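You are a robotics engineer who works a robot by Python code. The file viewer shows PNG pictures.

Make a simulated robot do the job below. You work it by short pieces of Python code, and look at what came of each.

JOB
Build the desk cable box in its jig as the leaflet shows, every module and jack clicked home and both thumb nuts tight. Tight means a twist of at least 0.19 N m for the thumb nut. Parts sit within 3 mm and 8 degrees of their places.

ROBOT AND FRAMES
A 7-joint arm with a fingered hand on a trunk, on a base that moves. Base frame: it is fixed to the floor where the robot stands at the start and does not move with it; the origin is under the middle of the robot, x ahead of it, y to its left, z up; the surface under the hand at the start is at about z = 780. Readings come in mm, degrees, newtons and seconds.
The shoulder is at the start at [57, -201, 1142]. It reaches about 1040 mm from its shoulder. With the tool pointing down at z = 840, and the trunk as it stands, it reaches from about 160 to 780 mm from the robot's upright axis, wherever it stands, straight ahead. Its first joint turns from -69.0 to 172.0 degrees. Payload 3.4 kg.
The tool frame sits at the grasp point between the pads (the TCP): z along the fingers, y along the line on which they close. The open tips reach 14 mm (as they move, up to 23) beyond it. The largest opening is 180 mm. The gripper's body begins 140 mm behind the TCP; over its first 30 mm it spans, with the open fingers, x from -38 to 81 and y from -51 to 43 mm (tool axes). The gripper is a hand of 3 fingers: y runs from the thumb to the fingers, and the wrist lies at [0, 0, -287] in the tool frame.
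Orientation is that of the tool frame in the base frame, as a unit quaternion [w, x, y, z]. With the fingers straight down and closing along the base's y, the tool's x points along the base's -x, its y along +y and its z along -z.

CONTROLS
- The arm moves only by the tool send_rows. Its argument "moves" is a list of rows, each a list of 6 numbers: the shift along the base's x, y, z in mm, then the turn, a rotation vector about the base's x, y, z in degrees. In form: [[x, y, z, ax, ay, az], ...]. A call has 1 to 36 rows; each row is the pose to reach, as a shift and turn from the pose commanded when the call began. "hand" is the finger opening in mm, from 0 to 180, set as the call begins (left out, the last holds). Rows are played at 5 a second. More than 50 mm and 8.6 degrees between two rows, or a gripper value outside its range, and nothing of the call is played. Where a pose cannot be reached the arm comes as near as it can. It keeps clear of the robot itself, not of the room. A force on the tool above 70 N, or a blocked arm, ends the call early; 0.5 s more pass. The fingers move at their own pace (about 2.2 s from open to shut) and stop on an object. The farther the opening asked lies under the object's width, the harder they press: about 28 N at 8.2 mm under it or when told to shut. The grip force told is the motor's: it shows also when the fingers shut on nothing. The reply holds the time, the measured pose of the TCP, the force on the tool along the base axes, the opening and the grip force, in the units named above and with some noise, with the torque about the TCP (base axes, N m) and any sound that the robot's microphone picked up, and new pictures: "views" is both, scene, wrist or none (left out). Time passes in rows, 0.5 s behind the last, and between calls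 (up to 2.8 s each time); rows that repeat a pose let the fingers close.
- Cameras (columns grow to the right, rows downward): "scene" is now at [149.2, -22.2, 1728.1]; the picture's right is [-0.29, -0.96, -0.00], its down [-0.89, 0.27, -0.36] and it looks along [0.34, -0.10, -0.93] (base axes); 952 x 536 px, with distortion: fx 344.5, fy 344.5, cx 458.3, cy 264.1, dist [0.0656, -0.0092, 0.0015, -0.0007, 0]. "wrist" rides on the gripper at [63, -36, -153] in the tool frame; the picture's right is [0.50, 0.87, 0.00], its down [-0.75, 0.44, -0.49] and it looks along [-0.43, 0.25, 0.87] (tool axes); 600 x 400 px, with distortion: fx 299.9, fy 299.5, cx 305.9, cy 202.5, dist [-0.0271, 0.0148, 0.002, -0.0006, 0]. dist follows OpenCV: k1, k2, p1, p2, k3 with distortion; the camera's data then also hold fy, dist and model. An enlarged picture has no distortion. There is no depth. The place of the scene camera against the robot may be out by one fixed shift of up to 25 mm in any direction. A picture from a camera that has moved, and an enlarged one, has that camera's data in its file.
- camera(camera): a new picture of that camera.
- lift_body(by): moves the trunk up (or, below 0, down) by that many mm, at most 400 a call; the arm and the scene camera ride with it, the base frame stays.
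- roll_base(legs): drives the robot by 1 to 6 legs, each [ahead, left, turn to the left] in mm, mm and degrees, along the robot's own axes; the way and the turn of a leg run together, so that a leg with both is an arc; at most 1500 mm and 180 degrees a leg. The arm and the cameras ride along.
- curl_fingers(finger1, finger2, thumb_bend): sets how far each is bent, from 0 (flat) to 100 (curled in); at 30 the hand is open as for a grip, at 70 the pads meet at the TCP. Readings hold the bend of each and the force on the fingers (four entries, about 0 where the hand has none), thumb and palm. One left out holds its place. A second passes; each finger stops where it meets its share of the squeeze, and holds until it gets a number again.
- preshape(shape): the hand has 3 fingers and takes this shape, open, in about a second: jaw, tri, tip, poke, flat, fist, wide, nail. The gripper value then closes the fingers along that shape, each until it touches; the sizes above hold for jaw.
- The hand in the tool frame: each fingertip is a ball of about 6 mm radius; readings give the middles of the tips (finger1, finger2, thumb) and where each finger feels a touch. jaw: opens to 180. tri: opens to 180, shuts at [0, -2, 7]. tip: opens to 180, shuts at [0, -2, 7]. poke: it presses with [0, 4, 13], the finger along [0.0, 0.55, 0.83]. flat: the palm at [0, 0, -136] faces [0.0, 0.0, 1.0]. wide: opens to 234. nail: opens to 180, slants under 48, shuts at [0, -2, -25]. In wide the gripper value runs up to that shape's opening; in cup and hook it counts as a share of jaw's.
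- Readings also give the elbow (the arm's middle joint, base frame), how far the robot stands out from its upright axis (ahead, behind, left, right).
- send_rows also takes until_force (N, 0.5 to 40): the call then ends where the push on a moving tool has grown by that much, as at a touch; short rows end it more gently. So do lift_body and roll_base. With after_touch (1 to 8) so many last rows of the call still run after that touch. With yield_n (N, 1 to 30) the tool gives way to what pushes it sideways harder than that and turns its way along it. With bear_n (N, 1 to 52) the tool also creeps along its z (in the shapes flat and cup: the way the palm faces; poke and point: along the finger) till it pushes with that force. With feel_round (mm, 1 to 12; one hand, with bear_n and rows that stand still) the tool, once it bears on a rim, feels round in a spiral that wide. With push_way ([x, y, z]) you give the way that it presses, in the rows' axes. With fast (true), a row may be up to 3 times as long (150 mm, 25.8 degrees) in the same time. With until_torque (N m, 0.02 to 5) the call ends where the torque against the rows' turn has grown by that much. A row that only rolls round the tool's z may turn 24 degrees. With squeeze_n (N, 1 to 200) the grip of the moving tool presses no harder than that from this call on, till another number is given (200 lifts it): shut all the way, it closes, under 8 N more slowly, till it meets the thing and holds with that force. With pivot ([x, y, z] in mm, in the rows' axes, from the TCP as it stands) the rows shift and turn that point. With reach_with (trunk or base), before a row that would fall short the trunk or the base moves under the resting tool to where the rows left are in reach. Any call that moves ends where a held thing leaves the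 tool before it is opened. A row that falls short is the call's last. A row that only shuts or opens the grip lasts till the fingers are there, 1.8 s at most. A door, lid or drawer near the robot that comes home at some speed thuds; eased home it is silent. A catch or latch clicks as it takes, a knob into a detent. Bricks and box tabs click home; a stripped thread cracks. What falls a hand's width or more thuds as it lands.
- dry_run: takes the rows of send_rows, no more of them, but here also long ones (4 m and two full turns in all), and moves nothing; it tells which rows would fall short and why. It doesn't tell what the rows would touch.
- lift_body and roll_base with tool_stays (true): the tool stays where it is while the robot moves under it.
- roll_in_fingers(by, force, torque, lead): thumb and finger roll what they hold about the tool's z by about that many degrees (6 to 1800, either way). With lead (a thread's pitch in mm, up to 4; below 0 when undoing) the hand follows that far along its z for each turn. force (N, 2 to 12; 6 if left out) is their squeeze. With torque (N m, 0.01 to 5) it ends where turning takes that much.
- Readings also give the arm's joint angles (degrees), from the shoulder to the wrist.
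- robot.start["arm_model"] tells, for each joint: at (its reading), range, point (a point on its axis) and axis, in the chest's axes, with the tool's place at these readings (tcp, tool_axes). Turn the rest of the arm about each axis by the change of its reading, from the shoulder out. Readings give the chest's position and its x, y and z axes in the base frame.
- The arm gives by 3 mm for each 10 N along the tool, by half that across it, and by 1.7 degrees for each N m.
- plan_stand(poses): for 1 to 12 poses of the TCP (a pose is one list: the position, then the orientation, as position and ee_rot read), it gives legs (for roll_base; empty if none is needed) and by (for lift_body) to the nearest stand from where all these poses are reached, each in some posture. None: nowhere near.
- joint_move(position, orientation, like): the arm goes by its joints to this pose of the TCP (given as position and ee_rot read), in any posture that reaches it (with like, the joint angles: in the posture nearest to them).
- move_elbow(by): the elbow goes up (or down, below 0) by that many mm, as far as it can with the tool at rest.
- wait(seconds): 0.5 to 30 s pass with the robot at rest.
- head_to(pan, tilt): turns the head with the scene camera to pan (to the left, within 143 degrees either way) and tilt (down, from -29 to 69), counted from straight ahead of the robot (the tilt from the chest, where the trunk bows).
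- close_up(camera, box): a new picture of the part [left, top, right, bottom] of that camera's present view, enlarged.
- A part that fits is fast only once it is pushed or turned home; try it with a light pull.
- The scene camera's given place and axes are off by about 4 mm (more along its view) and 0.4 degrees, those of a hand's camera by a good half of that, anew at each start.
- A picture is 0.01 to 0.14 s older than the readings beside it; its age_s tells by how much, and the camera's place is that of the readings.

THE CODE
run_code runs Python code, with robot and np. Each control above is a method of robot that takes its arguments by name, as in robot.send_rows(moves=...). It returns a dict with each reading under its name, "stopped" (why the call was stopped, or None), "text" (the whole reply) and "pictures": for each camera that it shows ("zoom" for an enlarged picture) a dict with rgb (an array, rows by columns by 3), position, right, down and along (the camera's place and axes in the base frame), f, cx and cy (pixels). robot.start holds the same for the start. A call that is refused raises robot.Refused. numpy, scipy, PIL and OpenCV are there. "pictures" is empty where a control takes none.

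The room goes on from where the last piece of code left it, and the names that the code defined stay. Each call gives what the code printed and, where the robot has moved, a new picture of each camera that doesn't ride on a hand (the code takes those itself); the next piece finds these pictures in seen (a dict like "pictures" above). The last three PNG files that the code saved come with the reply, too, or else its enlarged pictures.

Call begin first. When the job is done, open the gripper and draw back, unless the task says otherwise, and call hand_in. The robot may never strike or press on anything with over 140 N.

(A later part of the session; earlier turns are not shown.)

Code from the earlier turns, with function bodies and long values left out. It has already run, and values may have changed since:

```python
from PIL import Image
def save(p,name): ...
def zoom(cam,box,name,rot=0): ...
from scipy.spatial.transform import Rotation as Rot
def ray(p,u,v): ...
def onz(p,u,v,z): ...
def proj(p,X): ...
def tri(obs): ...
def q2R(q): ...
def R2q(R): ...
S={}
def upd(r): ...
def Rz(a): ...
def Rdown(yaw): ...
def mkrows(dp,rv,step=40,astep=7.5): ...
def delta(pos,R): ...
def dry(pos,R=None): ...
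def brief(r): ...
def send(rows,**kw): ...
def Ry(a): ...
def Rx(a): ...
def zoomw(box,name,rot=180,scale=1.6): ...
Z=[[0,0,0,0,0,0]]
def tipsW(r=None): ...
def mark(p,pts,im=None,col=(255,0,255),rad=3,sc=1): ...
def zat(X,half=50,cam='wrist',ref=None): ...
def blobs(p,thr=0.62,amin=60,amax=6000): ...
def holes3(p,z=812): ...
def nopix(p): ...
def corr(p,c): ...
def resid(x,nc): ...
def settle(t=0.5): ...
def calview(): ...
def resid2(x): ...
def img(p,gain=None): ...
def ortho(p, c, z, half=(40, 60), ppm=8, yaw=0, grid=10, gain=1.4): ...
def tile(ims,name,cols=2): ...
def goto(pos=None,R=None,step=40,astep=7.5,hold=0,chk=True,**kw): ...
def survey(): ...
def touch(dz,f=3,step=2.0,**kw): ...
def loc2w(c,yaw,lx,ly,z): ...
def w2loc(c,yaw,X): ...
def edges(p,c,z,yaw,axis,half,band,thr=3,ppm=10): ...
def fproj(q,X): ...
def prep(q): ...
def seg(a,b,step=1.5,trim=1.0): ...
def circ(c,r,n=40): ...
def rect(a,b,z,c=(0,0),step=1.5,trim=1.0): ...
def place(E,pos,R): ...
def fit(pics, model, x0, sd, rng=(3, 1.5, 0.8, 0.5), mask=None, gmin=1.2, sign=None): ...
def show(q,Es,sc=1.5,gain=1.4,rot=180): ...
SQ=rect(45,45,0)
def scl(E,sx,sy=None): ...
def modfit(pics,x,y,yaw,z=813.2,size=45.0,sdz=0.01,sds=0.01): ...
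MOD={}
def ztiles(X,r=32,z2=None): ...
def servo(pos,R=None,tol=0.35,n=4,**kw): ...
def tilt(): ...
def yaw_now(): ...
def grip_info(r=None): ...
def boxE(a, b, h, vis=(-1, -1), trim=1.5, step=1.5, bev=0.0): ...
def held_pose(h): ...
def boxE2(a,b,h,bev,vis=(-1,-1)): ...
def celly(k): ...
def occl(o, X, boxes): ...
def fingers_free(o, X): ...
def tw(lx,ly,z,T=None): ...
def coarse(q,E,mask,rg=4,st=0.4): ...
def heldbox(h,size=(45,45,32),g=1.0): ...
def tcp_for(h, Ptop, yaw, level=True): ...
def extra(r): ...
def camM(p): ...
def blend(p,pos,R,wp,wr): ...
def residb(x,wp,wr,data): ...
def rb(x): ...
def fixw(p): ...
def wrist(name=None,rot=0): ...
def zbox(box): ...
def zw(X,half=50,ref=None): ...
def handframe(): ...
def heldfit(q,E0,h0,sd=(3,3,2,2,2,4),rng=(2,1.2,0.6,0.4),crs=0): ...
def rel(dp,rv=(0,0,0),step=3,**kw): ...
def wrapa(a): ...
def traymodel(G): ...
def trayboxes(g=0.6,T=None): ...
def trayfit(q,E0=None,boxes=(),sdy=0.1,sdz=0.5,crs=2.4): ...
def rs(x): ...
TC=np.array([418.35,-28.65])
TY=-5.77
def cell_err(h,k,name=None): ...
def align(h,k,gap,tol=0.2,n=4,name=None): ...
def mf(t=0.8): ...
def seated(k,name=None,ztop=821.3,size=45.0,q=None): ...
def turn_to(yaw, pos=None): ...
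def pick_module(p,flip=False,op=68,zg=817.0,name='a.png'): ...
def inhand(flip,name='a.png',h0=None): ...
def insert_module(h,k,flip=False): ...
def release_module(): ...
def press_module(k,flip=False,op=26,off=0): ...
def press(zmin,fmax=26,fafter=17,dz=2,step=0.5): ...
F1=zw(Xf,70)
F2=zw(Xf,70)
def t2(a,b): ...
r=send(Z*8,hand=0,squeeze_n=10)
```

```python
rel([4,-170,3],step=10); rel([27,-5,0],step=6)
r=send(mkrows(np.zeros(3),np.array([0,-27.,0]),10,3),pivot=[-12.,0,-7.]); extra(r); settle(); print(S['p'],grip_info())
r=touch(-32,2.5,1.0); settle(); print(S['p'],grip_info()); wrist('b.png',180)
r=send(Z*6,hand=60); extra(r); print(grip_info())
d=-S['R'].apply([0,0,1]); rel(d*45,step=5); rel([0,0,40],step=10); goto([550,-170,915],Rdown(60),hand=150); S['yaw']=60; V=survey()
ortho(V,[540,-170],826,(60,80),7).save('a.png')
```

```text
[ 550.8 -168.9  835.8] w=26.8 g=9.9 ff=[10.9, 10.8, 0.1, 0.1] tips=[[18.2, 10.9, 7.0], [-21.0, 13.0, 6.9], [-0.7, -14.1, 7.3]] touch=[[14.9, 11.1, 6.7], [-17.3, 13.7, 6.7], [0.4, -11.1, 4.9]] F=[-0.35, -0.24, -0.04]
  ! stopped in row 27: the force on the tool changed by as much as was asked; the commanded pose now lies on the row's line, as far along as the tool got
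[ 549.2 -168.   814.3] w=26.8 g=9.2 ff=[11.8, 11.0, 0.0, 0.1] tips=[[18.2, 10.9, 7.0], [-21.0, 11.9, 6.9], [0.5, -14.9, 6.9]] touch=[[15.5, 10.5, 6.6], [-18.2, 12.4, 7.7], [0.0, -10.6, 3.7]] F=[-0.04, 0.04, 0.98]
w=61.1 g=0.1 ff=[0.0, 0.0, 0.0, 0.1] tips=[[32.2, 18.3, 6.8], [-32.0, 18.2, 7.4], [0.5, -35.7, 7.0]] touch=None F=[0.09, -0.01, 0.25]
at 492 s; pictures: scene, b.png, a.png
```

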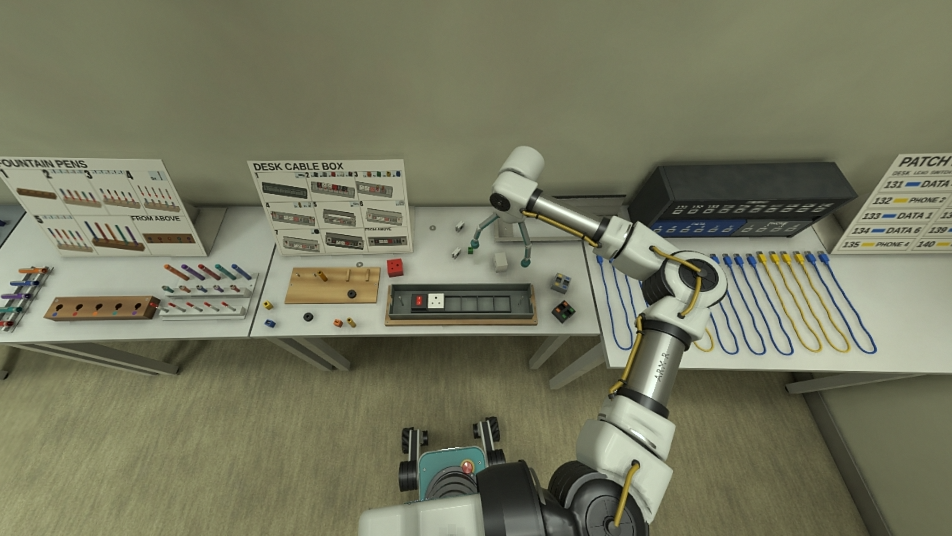

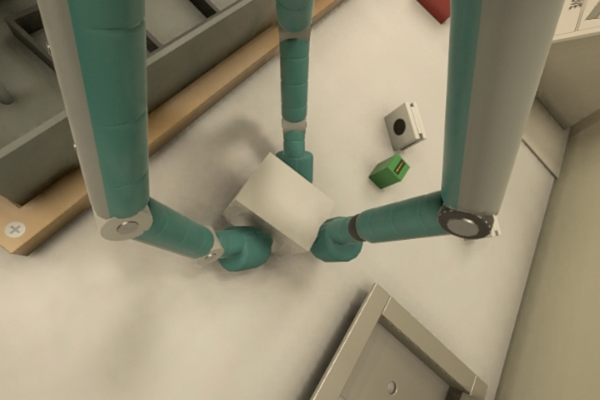

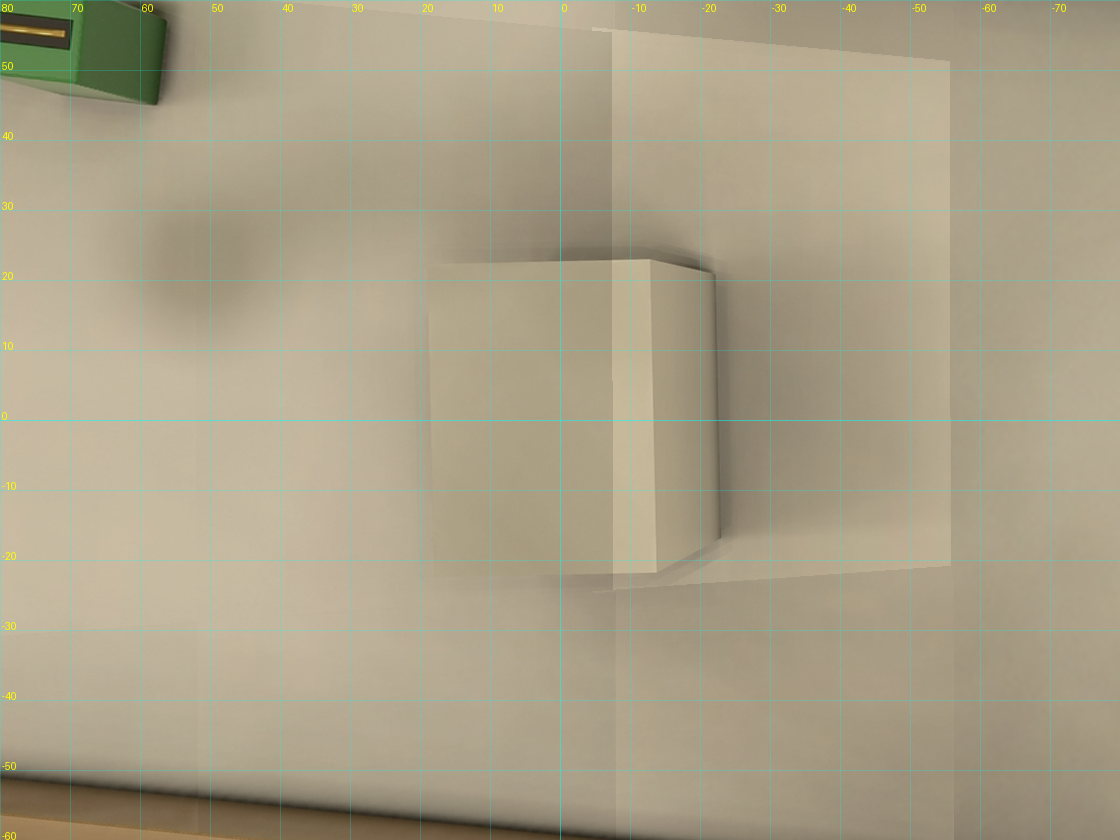

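```python
upd(robot.preshape(shape='poke')); turn_to(90,[540.5,-139,890]); settle(); print(S['r']['fingertips'])
goto([540.5,-139.5,826],Rdown(90),step=8,until_force=3); settle(); wrist(); p0=S['bp'].copy(); print(p0)
rows=[]
for th in np.r_[0,0,np.arange(2,48,2)]:
    t_=np.radians(th); y=-183.2+38.3*np.cos(t_)-38*np.sin(t_); z=781.2+38.3*np.sin(t_)+38*np.cos(t_)+7
    rows.append([540.5-p0[0],y-p0[1],z-p0[2],0,0,0])
rows=[[r_*0.5 for r_ in rows[0]]]+rows
r=send(rows,until_force=5); extra(r); print(brief(r)); settle(1); extra(S['r'])
wrist('b.png',180)
rel([0,0,50],step=12); upd(robot.preshape(shape='jaw')); goto([540,-200,915],Rdown(90)); V=survey()
ortho(V,[540,-195],813.2,(60,80),7).save('a.png')
```

```text
[[12.6, 8.2, -46.4], [-13.3, 8.3, -46.7], [0.3, -0.4, 7.1]]
[ 538.48 -141.46  824.88]
t=504.8 pos=[ 540.4 -183.2  843.9] F=[0.7, 0.0, -0.4] T=[0.02, 0.01, -0.02] w=0.1 g=0.1 stop=None
at 510 s; pictures: scene, b.png, a.png
```

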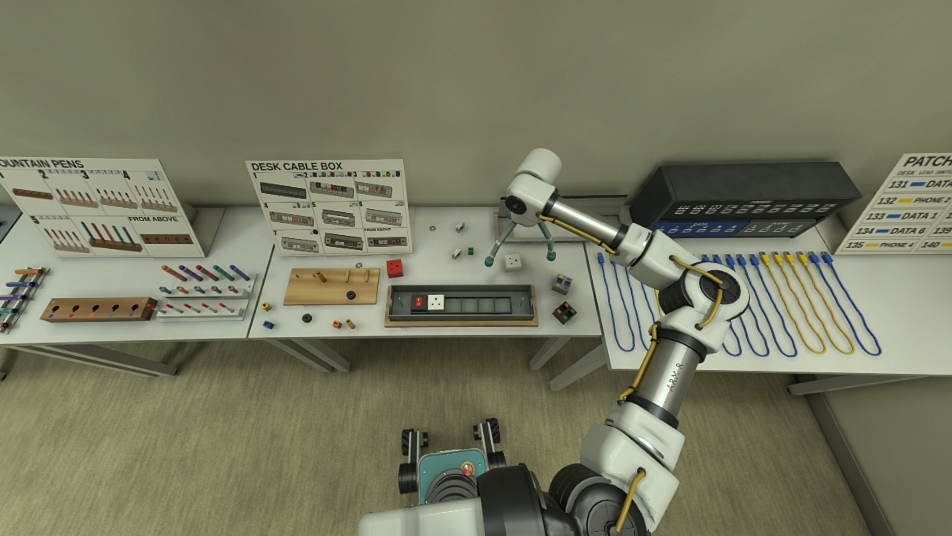

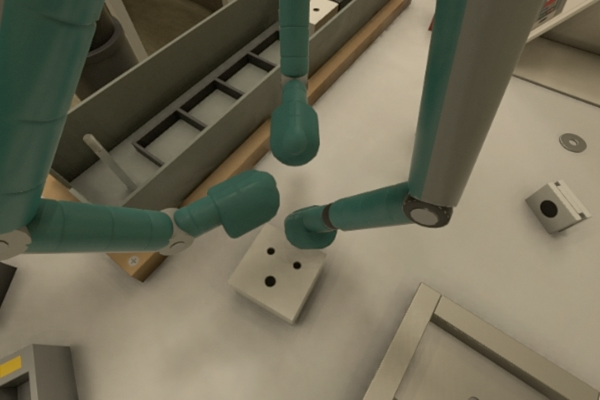

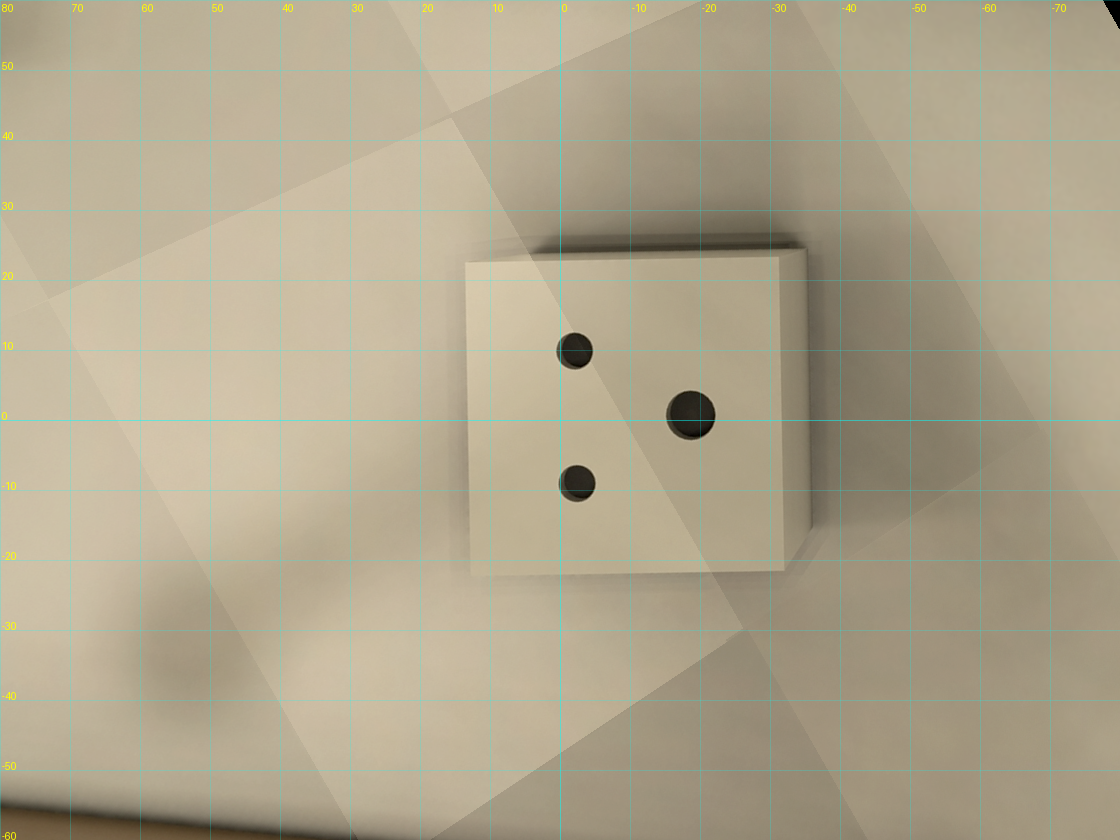

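```python
def smooth(dp,rv,vmax=18,amax=5.0,**kw):
    # eased move in one or more calls
    dp=np.array(dp,float); rv=np.array(rv,float)
    n=int(np.ceil(max(np.linalg.norm(dp)/vmax,np.linalg.norm(rv)/amax)*1.25))+2
    if n>36:
        k=int(np.ceil(n/34))
        for i in range(k):
            r=smooth(dp/k,rv/k,vmax,amax,**kw)
            if r['stopped']: return r
        return r
    w=np.minimum(1,np.minimum(np.arange(1,n+1),np.arange(n,0,-1))/max(1,0.2*n+1)); s_=np.cumsum(w)/w.sum()
    rows=[list(map(float,np.r_[dp*a,rv*a])) for a in s_]
    t=robot.dry_run(moves=rows)['text'].split('\n')[0]
    if not t.startswith('every'): raise RuntimeError(t)
    r=send(rows,**kw); extra(r); return r
def carry(pos,yaw=None,R=None,vmax=18):
    cur=S.get('yaw',yaw_now()); cur=cur+wrapa(yaw_now()-cur)
    yaw=cur if yaw is None else yaw
    r=smooth(np.array(pos,float)-S['p'],[0,0,yaw-cur],vmax); S['yaw']=yaw
    if r['stopped']: raise RuntimeError(r['stopped'])
    if R is not None:
        settle(); r=smooth(*delta(pos,R),vmax)
        if r['stopped']: raise RuntimeError(r['stopped'])
    return r
def insert_module(h,k,flip=False):
    hy=TY-180*flip
    P,R=tcp_for(h,tw(0,celly(k),884),hy)
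    if S['p'][2]<P[2]-3: carry([S['p'][0],S['p'][1],P[2]])
    carry(P,hy); P,R=tcp_for(h,tw(0,celly(k),855),hy); goto(P,R,step=8); settle(0.7)
    q=ztiles(S['p']+[0,0,-4],40,S['p'][2]-36)
    h2,info,E=heldfit(q,boxE(45,45,32),h,sd=(1,1,0.05,0.3,0.3,1),rng=(1.0,0.6,0.4)); print('in hand',h2,info)
    if info['inl']>80: h=h2
    align(h,k,10,tol=0.8,n=2)
    for attempt in range(4):
        e,dy,tl,z=cell_err(h,k)
        rel([e[0]*0.7,e[1]*0.7,2.5-z],step=2,until_force=3)
        for i in range(3):
            e,dy,tl,z=cell_err(h,k)
            if np.linalg.norm(e)<0.35: break
            rel([e[0]*0.6,e[1]*0.6,0])
        else: e,dy,tl,z=cell_err(h,k)
        n=int((z+3.4)/0.6)
        r=send([[e[0]*0.5,e[1]*0.5,-i*0.6,0,0,0] for i in range(1,n+1)],until_force=3); extra(r)
        e,dy,tl,z=cell_err(h,k); print(grip_info())
        if z<-1.5: return h,True
        rel([0,0,3.5],step=1.5)
    return h,False
def inhand(flip,name='a.png',h0=None):
    q=ztiles(S['p']+[0,0,-4],40,S['p'][2]-36)
    h0=np.array([0,3,-1.5,0,0,0]) if h0 is None else h0
    h,info,E=heldfit(q,SQ,h0,sd=(3,3,1,0.01,0.01,3),rng=(1.2,0.8,0.5),crs=4.5)
    h,info,E=heldfit(q,boxE(45,45,32),h,sd=(3,3,2,2,2,3),rng=(1.0,0.6,0.4)); print('in hand',h,info)
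    if name: show(q,[E],1.6,1.5).save(name)
    return h
MOD['A']=modfit(V[1:],540.5,-204.2,-89)[0]; print(MOD['A'])
h=pick_module(MOD['A'],zg=814.6)
```

```text
[ 540.58 -204.17  -89.01  813.2    44.86]
see [ 541.54 -203.62  -88.99  813.2    44.99] {'n': 82, 'inl': 61, 'med': 0.052}
see [ 540.7  -204.99  -89.03  812.43   45.  ] {'n': 86, 'inl': 86, 'med': 0.006} [ 540.37 -203.53  817.52]
w=46.8 g=9.5 ff=[9.8, 9.7, 0.1, 0.1] tips=[[25.3, 14.1, 7.1], [-28.2, 16.4, 7.2], [-0.4, -27.9, 5.8]] touch=[[20.9, 13.5, 6.6], [-24.0, 16.3, 6.9], [-0.2, -23.2, 6.1]] F=[0.16, -0.29, -0.19]
w=46.5 g=10.1 ff=[10.3, 9.9, 0.1, 0.0] tips=[[25.3, 14.5, 6.9], [-28.8, 16.9, 7.3], [0.2, -25.6, 5.6]] touch=[[20.6, 15.4, 7.7], [-23.8, 15.9, 6.7], [-0.3, -22.6, 6.1]] F=[-0.04, 0.37, -0.33]
in hand [ 1.79  0.48 -0.89 -0.99  0.18 -0.36] {'n': 155, 'inl': 153, 'med': 0.011}
at 532 s; pictures: scene, a.png
```

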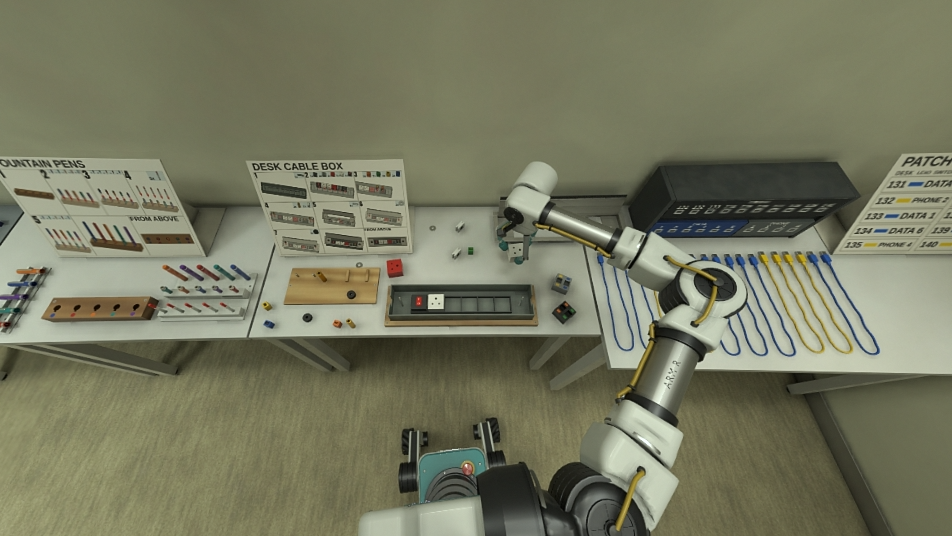

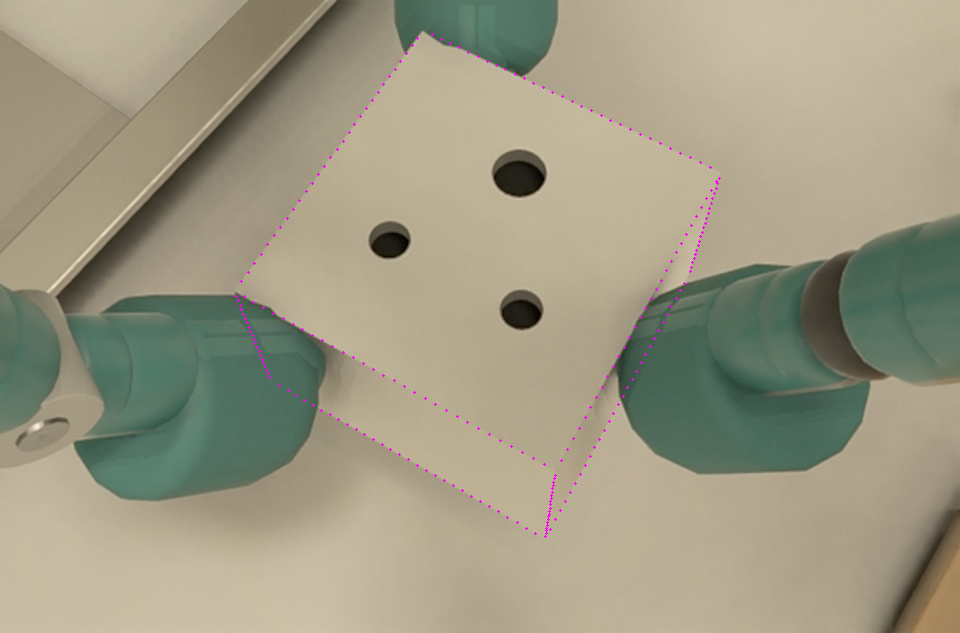

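```python
for i in range(3):
    settle(2); h=inhand(False,None,h); print(S['r']['fingertips'],S['r']['finger forces'])
h,ok=insert_module(h,3); print(ok)
q=zbox([210,70,410,204]); img(q,1.6).resize((1200,792),Image.BICUBIC).rotate(180).save('a.png')
```

```text
in hand [ 1.65  0.52 -1.1  -0.37  0.2   0.25] {'n': 149, 'inl': 147, 'med': 0.01}
[[25.3, 14.5, 6.9], [-27.7, 17.1, 7.6], [-0.6, -26.7, 7.6]] [10.6, 10.2, 0.0, 0.1, 5.1, 0.1]
in hand [ 1.67  0.53 -1.09 -0.35  0.23  0.22] {'n': 146, 'inl': 144, 'med': 0.01}
[[25.3, 14.5, 6.9], [-27.7, 17.1, 7.6], [-0.6, -26.7, 7.6]] [10.8, 10.3, 0.1, 0.1, 5.1, 0.0]
in hand [ 1.72  0.55 -1.   -0.2   0.54  0.11] {'n': 153, 'inl': 149, 'med': 0.009}
[[25.3, 14.5, 6.9], [-27.7, 17.1, 7.6], [-0.2, -26.6, 6.6]] [11.0, 10.6, 0.0, 0.0, 5.1, 0.0]
in hand [ 1.68  0.71 -0.97 -0.15  0.55  0.18] {'n': 146, 'inl': 142, 'med': 0.017}
err [ 0.82 -0.41] dyaw 0.18 tilt [-0.13 -0.03] gap 22.1 tray [418.19 -28.46  -5.74   0.16] 387 443
err [-0.04 -0.2 ] dyaw 0.11 tilt [-0.15 -0.04] gap 10.8 tray [417.91 -29.    -5.8   -0.61] 312 377
err [-0.15 -0.34] dyaw 0.13 tilt [-0.14 -0.02] gap 9.5 tray [419.07 -28.66  -5.83   0.16] 329 399
err [-0.17 -0.37] dyaw 0.13 tilt [-0.14 -0.02] gap 9.6 tray [419.16 -28.67  -5.83   0.1 ] 336 405
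err [-0.25  0.26] dyaw 0.08 tilt [-0.16 -0.06] gap 2.9 tray [418.78 -28.4   -5.88  -0.13] 327 379
err [-0.33  0.28] dyaw 0.13 tilt [-0.16 -0.05] gap 2.9 tray [418.72 -28.39  -5.82  -0.13] 297 349
err [ 0.76 -0.01] dyaw 0.05 tilt [-0.17 -0.05] gap 2.7 tray [419.06 -28.19  -5.83   0.23] 318 378
err [0.71 0.  ] dyaw 0.05 tilt [-0.17 -0.04] gap 2.8 tray [419.02 -28.18  -5.83   0.3 ] 322 382
err [ 0.16 -0.1 ] dyaw 0.05 tilt [-0.16 -0.  ] gap -2.8 tray [419.16 -28.15  -5.86   0.17] 321 368
w=46.9 g=10.1 ff=[10.9, 10.2, 0.1, 0.1] tips=[[25.3, 14.5, 6.9], [-26.7, 16.9, 6.4], [0.5, -26.5, 6.8]] touch=[[21.6, 15.4, 7.6], [-24.3, 16.8, 6.4], [0.2, -22.2, 5.5]] F=[-0.42, -0.41, 0.78]
True
at 560 s; pictures: scene, a.png
```

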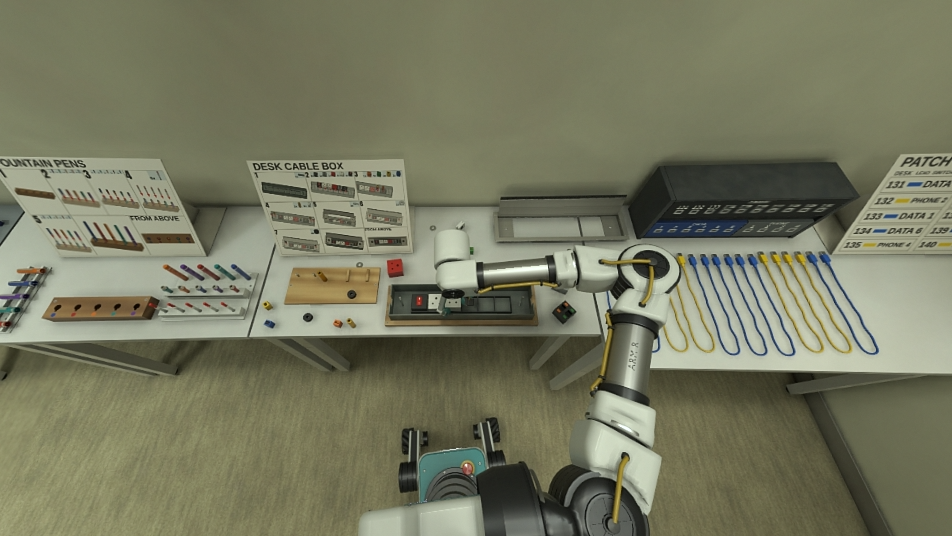

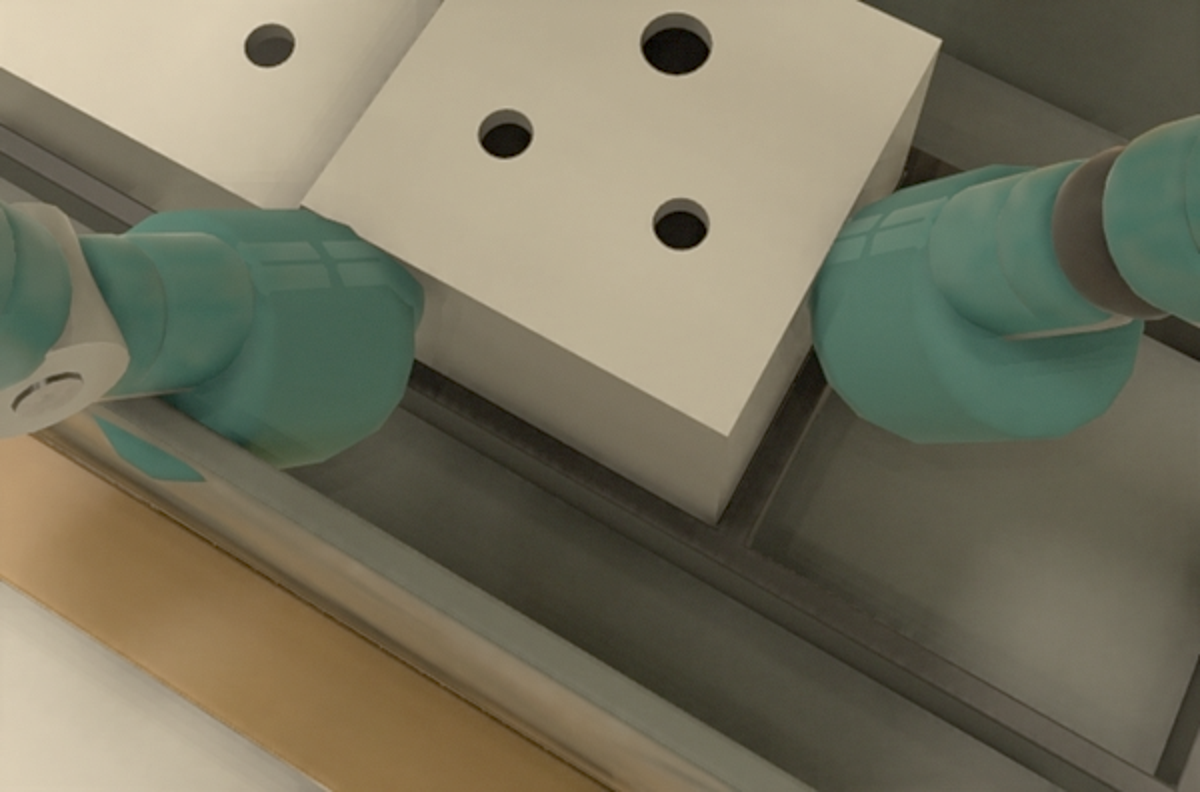

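```python
def release_module(h):
    d=handframe()[1].apply([h[0],0,0])
    r=send([[d[0]*a,d[1]*a,0,0,0,0] for a in (0,0.3,0.6,1,1,1)],hand=56); extra(r); f1=r['finger forces'][:2]
    r=send([[0,0,i*1.2,0,0,0] for i in range(1,17)]); extra(r); print('release',f1,r['finger forces'][:2])
def standing(k):
    settle(0.7); q=zbox([150,30,450,230])
    t,info,Et=trayfit(q,boxes=[(tw(0,celly(k),814),Rz(TY),(24,24,19))],sdy=0.3,sdz=2)
    c=tw(0,celly(k),0,t)
    m=lambda x: place(SQ,[c[0]+x[0],c[1]+x[1],x[2]+t[3]],Rot.from_rotvec(x[3:6],degrees=True)*Rz(t[2]))
    x,inf=fit(q,m,[0,0,830.5,0,0,0],[1,1,2,2,2,2],(1.2,0.8,0.5),mask=lambda q,X: fingers_free(q['position'],X)); print('standing',x,inf)
    show(q,[m(x)],2,1.6).save('b.png')
    return np.hypot(x[0],x[1])<1.3 and x[2]<833 and np.abs(x[3:]).max()<3 and inf['inl']>40
release_module(h)
if standing(3): print(press_module(3))
```

```text
release [3.6, 3.6] [0.0, 0.0]
standing [  0.49   0.45 830.71  -1.29   0.46  -0.23] {'n': 109, 'inl': 109, 'med': 0.012}
  ! stopped in row 9: the force on the tool changed by as much as was asked; the commanded pose now lies on the row's line, as far along as the tool got
touch [420.2  -3.4 843.2]
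  z 842.9 [ 0.81 -0.14  2.8 ] [] 
  z 842.3 [ 0.44 -0.56  4.42] [] 
  z 840.4 [-0.21 -0.33  5.19] [] 
  z 840.8 [-1.35  0.42  7.7 ] [] 
  z 839.9 [-1.54  0.07 11.51] [] 
  z 837.9 [-1.44 -0.9  14.29] [] 
  z 835.8 [-1.57 -0.18 11.17] ['heard: snap'] 
  z 835.5 [-1.5   0.7  14.52] [] 
  z 835.4 [-1.11  0.07 18.87] [] 
cell 3 top z 822.2 [-0.38 -0.03] {'n': 119, 'inl': 116, 'med': 0.06} tray [419.18 -28.69  -5.88  -0.13] 565
True
at 591 s; pictures: scene, b.png, a.png
```

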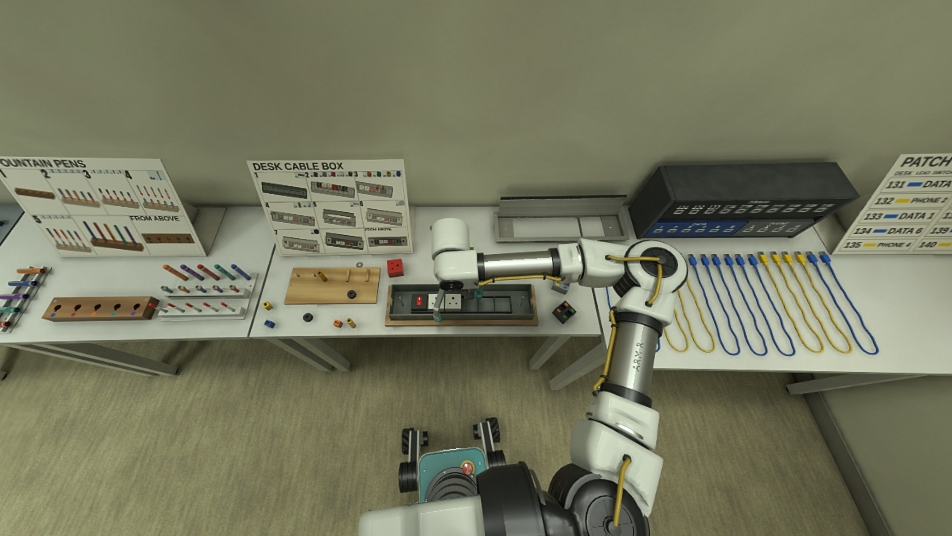

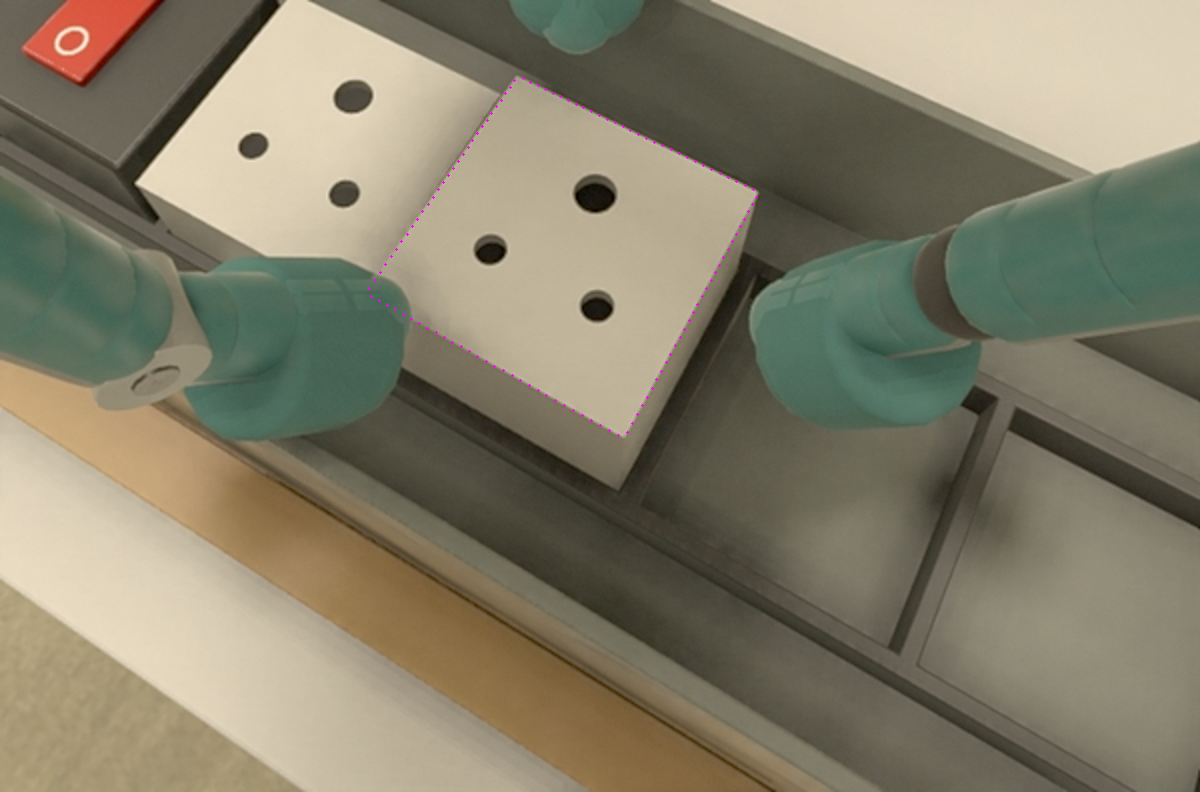

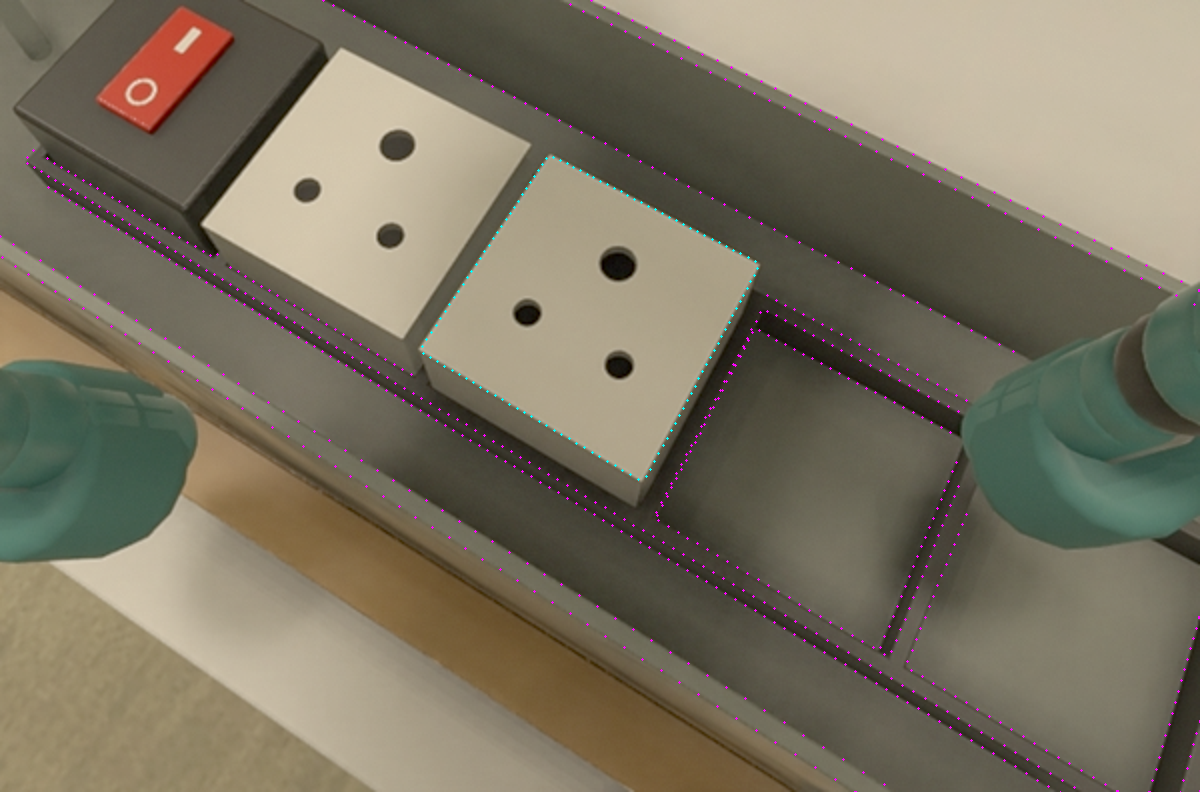

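```python
goto([S['p'][0],S['p'][1],915]); turn_to(-36,[490,190,930]); send(Z*3,hand=180); V=survey()
ortho(V,[540,210],813.2,(100,130),5,grid=20).save('a.png')
```

```text
at 596 s; pictures: scene, a.png
```

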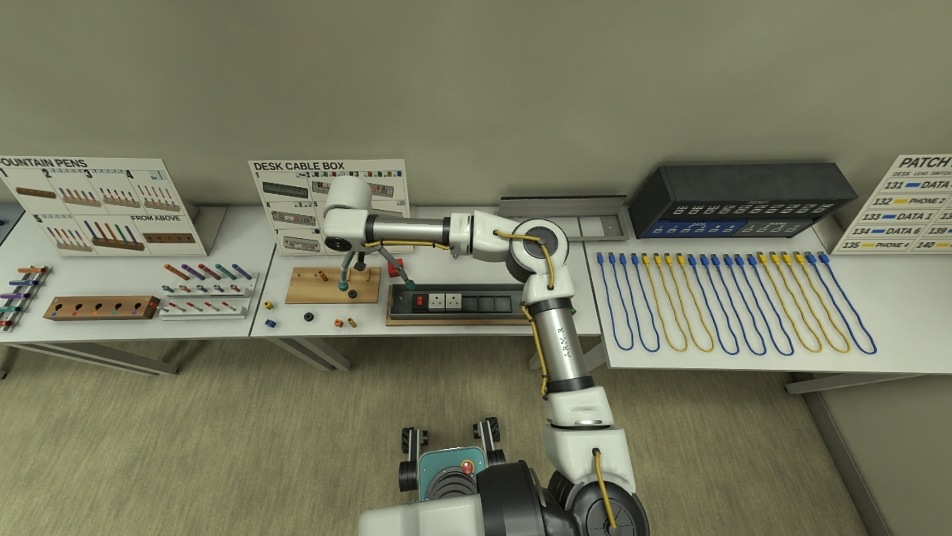

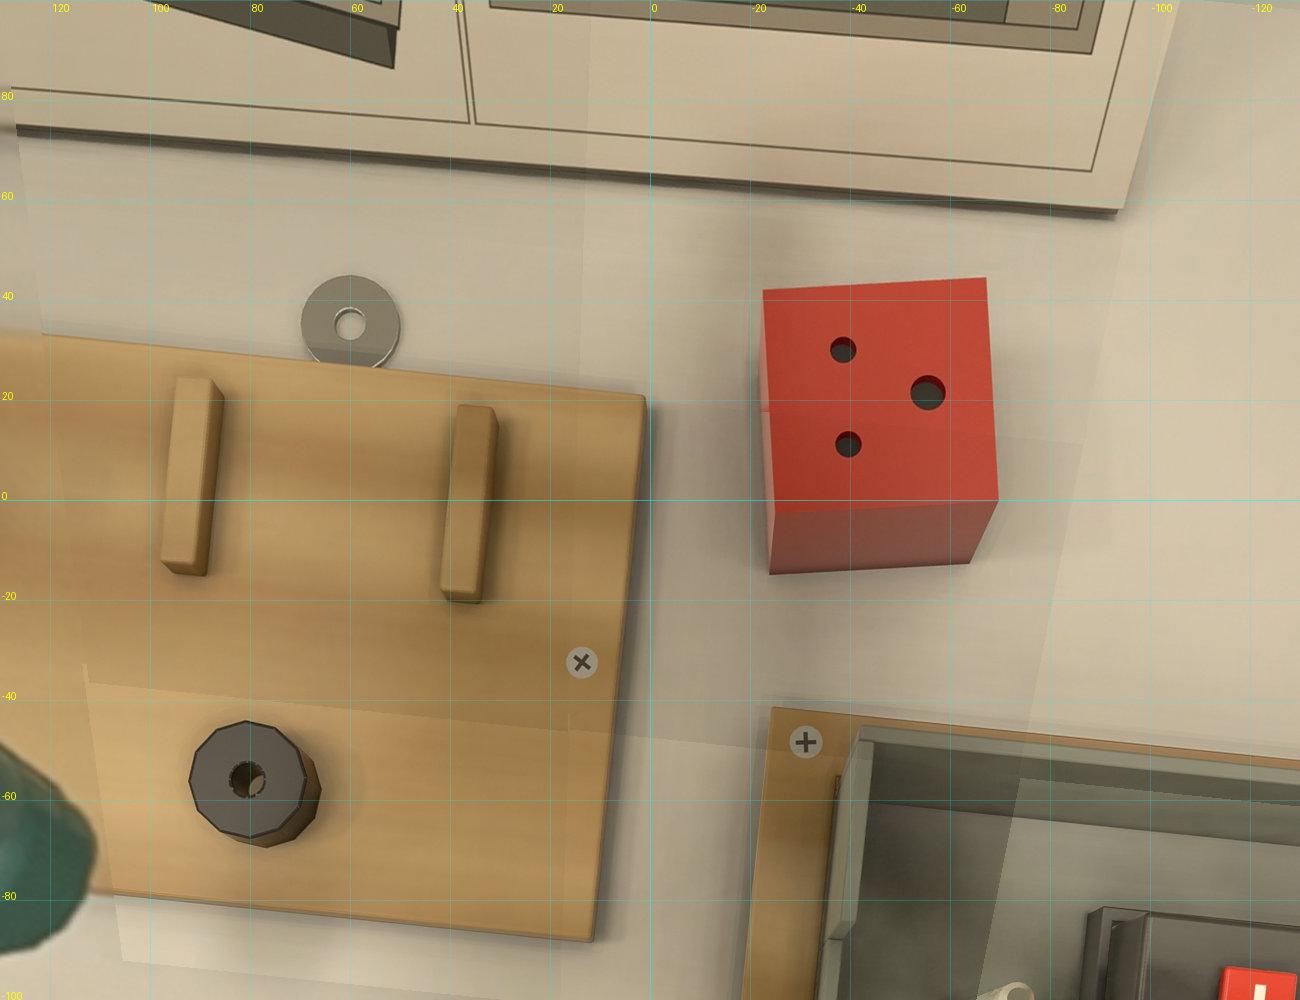

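```python
MOD['red']=modfit(V[1:],561,164,-87)[0]; print(MOD['red'])
send(Z*6,hand=64)
h=pick_module(MOD['red'],op=64,zg=814.8)
```

```text
[561.02 163.95 -86.82 813.2   44.8 ]
see [560.77 163.21 -86.78 813.2   44.68] {'n': 120, 'inl': 120, 'med': 0.011}
see [560.93 162.66 -86.82 811.47  45.  ] {'n': 118, 'inl': 118, 'med': 0.007} [560.62 163.52 816.98]
w=46.5 g=10.0 ff=[9.9, 10.0, 0.0, 0.0] tips=[[26.3, 14.9, 6.9], [-26.0, 14.6, 6.6], [0.1, -25.5, 6.6]] touch=[[22.2, 14.3, 6.2], [-23.2, 15.5, 6.6], [-0.6, -21.6, 6.2]] F=[-0.02, 0.06, -0.15]
w=45.2 g=9.6 ff=[10.3, 10.5, 0.0, 0.0] tips=[[26.8, 16.0, 7.2], [-26.0, 15.7, 6.5], [0.2, -25.1, 5.2]] touch=[[23.5, 15.9, 7.6], [-22.2, 16.7, 6.6], [-0.1, -20.6, 6.6]] F=[0.04, 0.19, -0.62]
in hand [ 0.38  1.87 -2.02 -1.55 -0.32  0.08] {'n': 176, 'inl': 173, 'med': 0.007}
at 616 s; pictures: scene, a.png
```

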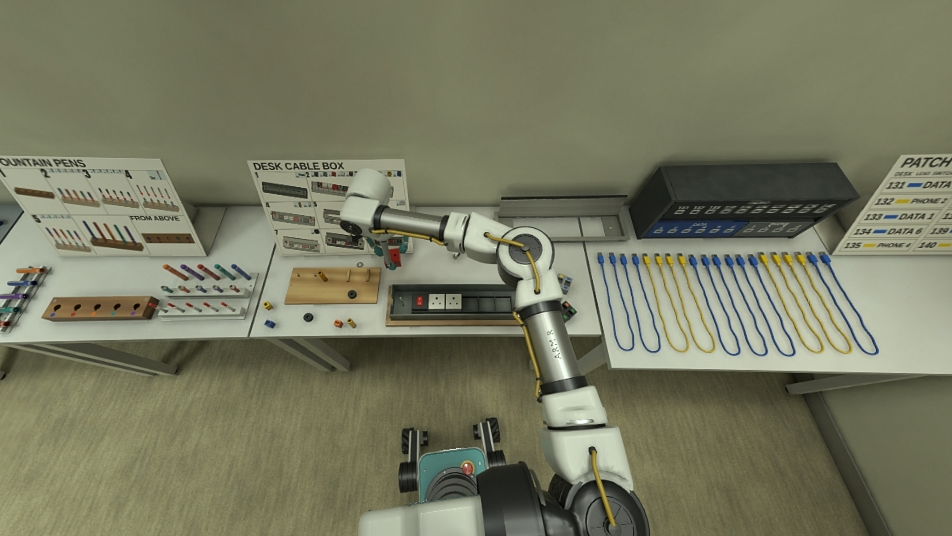

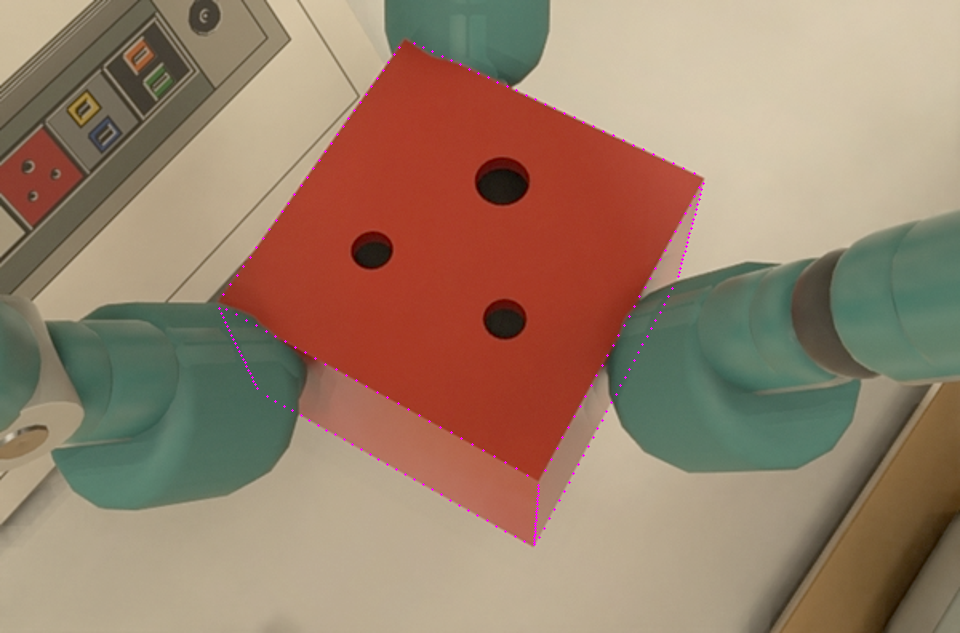

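```python
h,ok=insert_module(h,4); print(ok)
if ok:
    release_module(h)
    if standing(4): print(press_module(4))
```

```text
in hand [ 0.38  1.68 -1.82 -0.58  0.13  0.13] {'n': 153, 'inl': 150, 'med': 0.032}
err [ 0.5  -0.04] dyaw -0.10 tilt [-1.28 -0.19] gap 23.0 tray [419.17 -28.65  -5.99   0.19] 360 415
err [-0.34 -0.53] dyaw -0.09 tilt [0.28 0.01] gap 10.2 tray [420.3  -28.22  -5.99  -0.52] 351 418
err [-0.41 -0.46] dyaw -0.04 tilt [0.27 0.01] gap 10.2 tray [420.21 -28.25  -5.96  -0.49] 353 415
err [-0.53 -0.09] dyaw -0.08 tilt [ 0.33 -0.02] gap 1.8 tray [420.31 -28.01  -5.9   -0.35] 344 398
err [-0.56 -0.06] dyaw -0.07 tilt [ 0.33 -0.02] gap 1.8 tray [420.35 -27.98  -5.89  -0.39] 345 403
err [ 0.38 -0.32] dyaw -0.05 tilt [0.3  0.02] gap 1.5 tray [419.4  -28.46  -5.95   0.44] 349 399
err [ 0.34 -0.33] dyaw -0.06 tilt [0.3  0.02] gap 1.6 tray [419.47 -28.47  -5.95   0.43] 360 401
err [0.26 1.16] dyaw -0.06 tilt [0.28 0.02] gap -2.5 tray [419.75 -28.21  -5.95  -0.81] 341 387
w=43.5 g=10.5 ff=[11.0, 11.1, 0.0, 0.0] tips=[[26.8, 16.0, 7.2], [-26.0, 15.7, 6.5], [-0.5, -24.0, 6.2]] touch=[[21.7, 16.3, 7.0], [-23.4, 15.8, 7.3], [0.3, -18.8, 7.2]] F=[-0.45, -0.75, 0.88]
True
release [3.5, 4.8] [0.0, 0.0]
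standing [ -0.11  -0.32 830.76  -3.75  -0.06  -0.5 ] {'n': 61, 'inl': 59, 'med': 0.015}
at 643 s; pictures: scene, b.png
```

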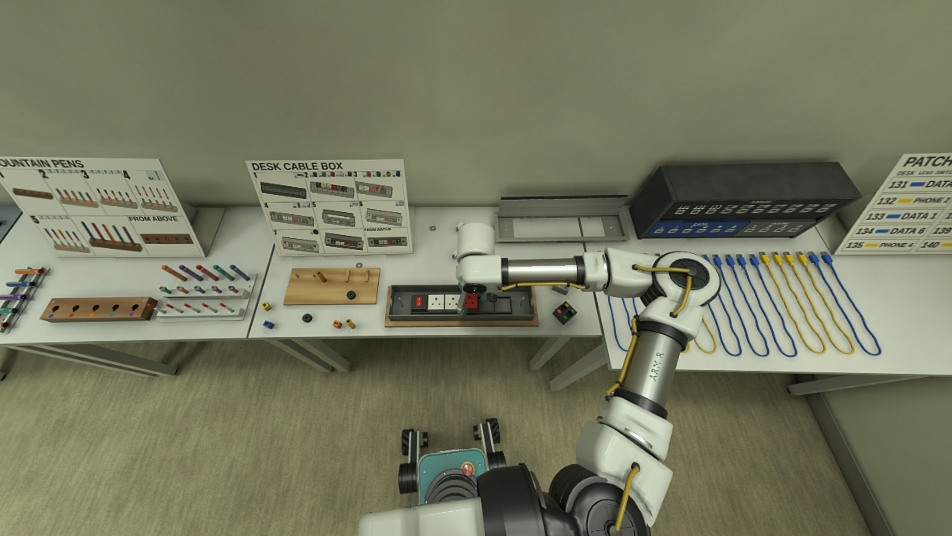

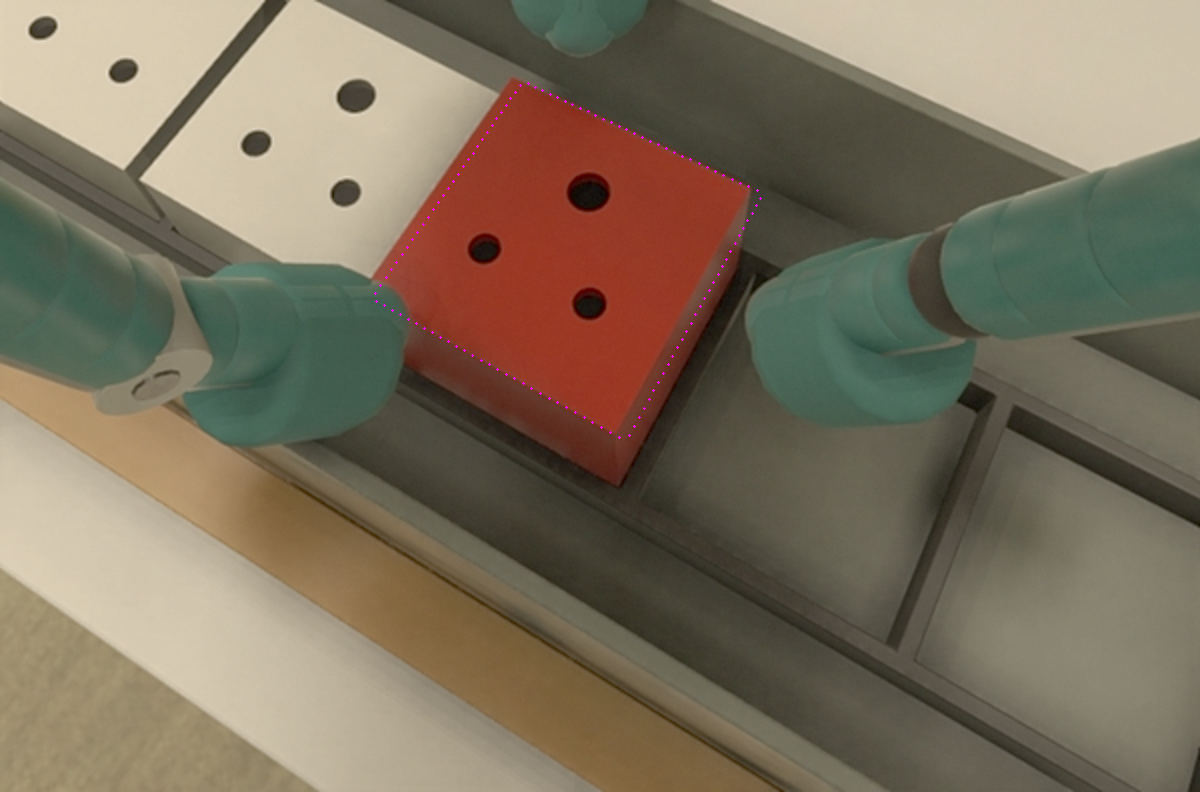

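```python
q=zbox([240,80,360,160]); img(q,2.0).resize((1200,792),Image.BICUBIC).rotate(180).save('a.png')
q=zbox([150,30,450,230]); t,info,Et=trayfit(q,boxes=[(tw(0,celly(4),814),Rz(TY),(24,24,19))],sdy=0.3,sdz=2)
c=tw(0,celly(4),0,t); q=zbox([215,80,395,200])
m=lambda x: place(boxE(45,45,32),[c[0]+x[0],c[1]+x[1],x[2]+t[3]],Rot.from_rotvec(x[3:6],degrees=True)*Rz(t[2]))
x,inf=fit(q,m,[0,1.2,831.5,-3,0,0],[1,1,2,2,2,2],(1.2,0.8,0.5),mask=lambda q,X: fingers_free(q['position'],X)); print(x,inf)
show(q,[m(x),Et],2,1.8).save('b.png')
```

```text
[  0.09   1.64 830.54  -2.69   0.24  -0.2 ] {'n': 187, 'inl': 183, 'med': 0.031}
at 643 s; pictures: a.png, b.png
```

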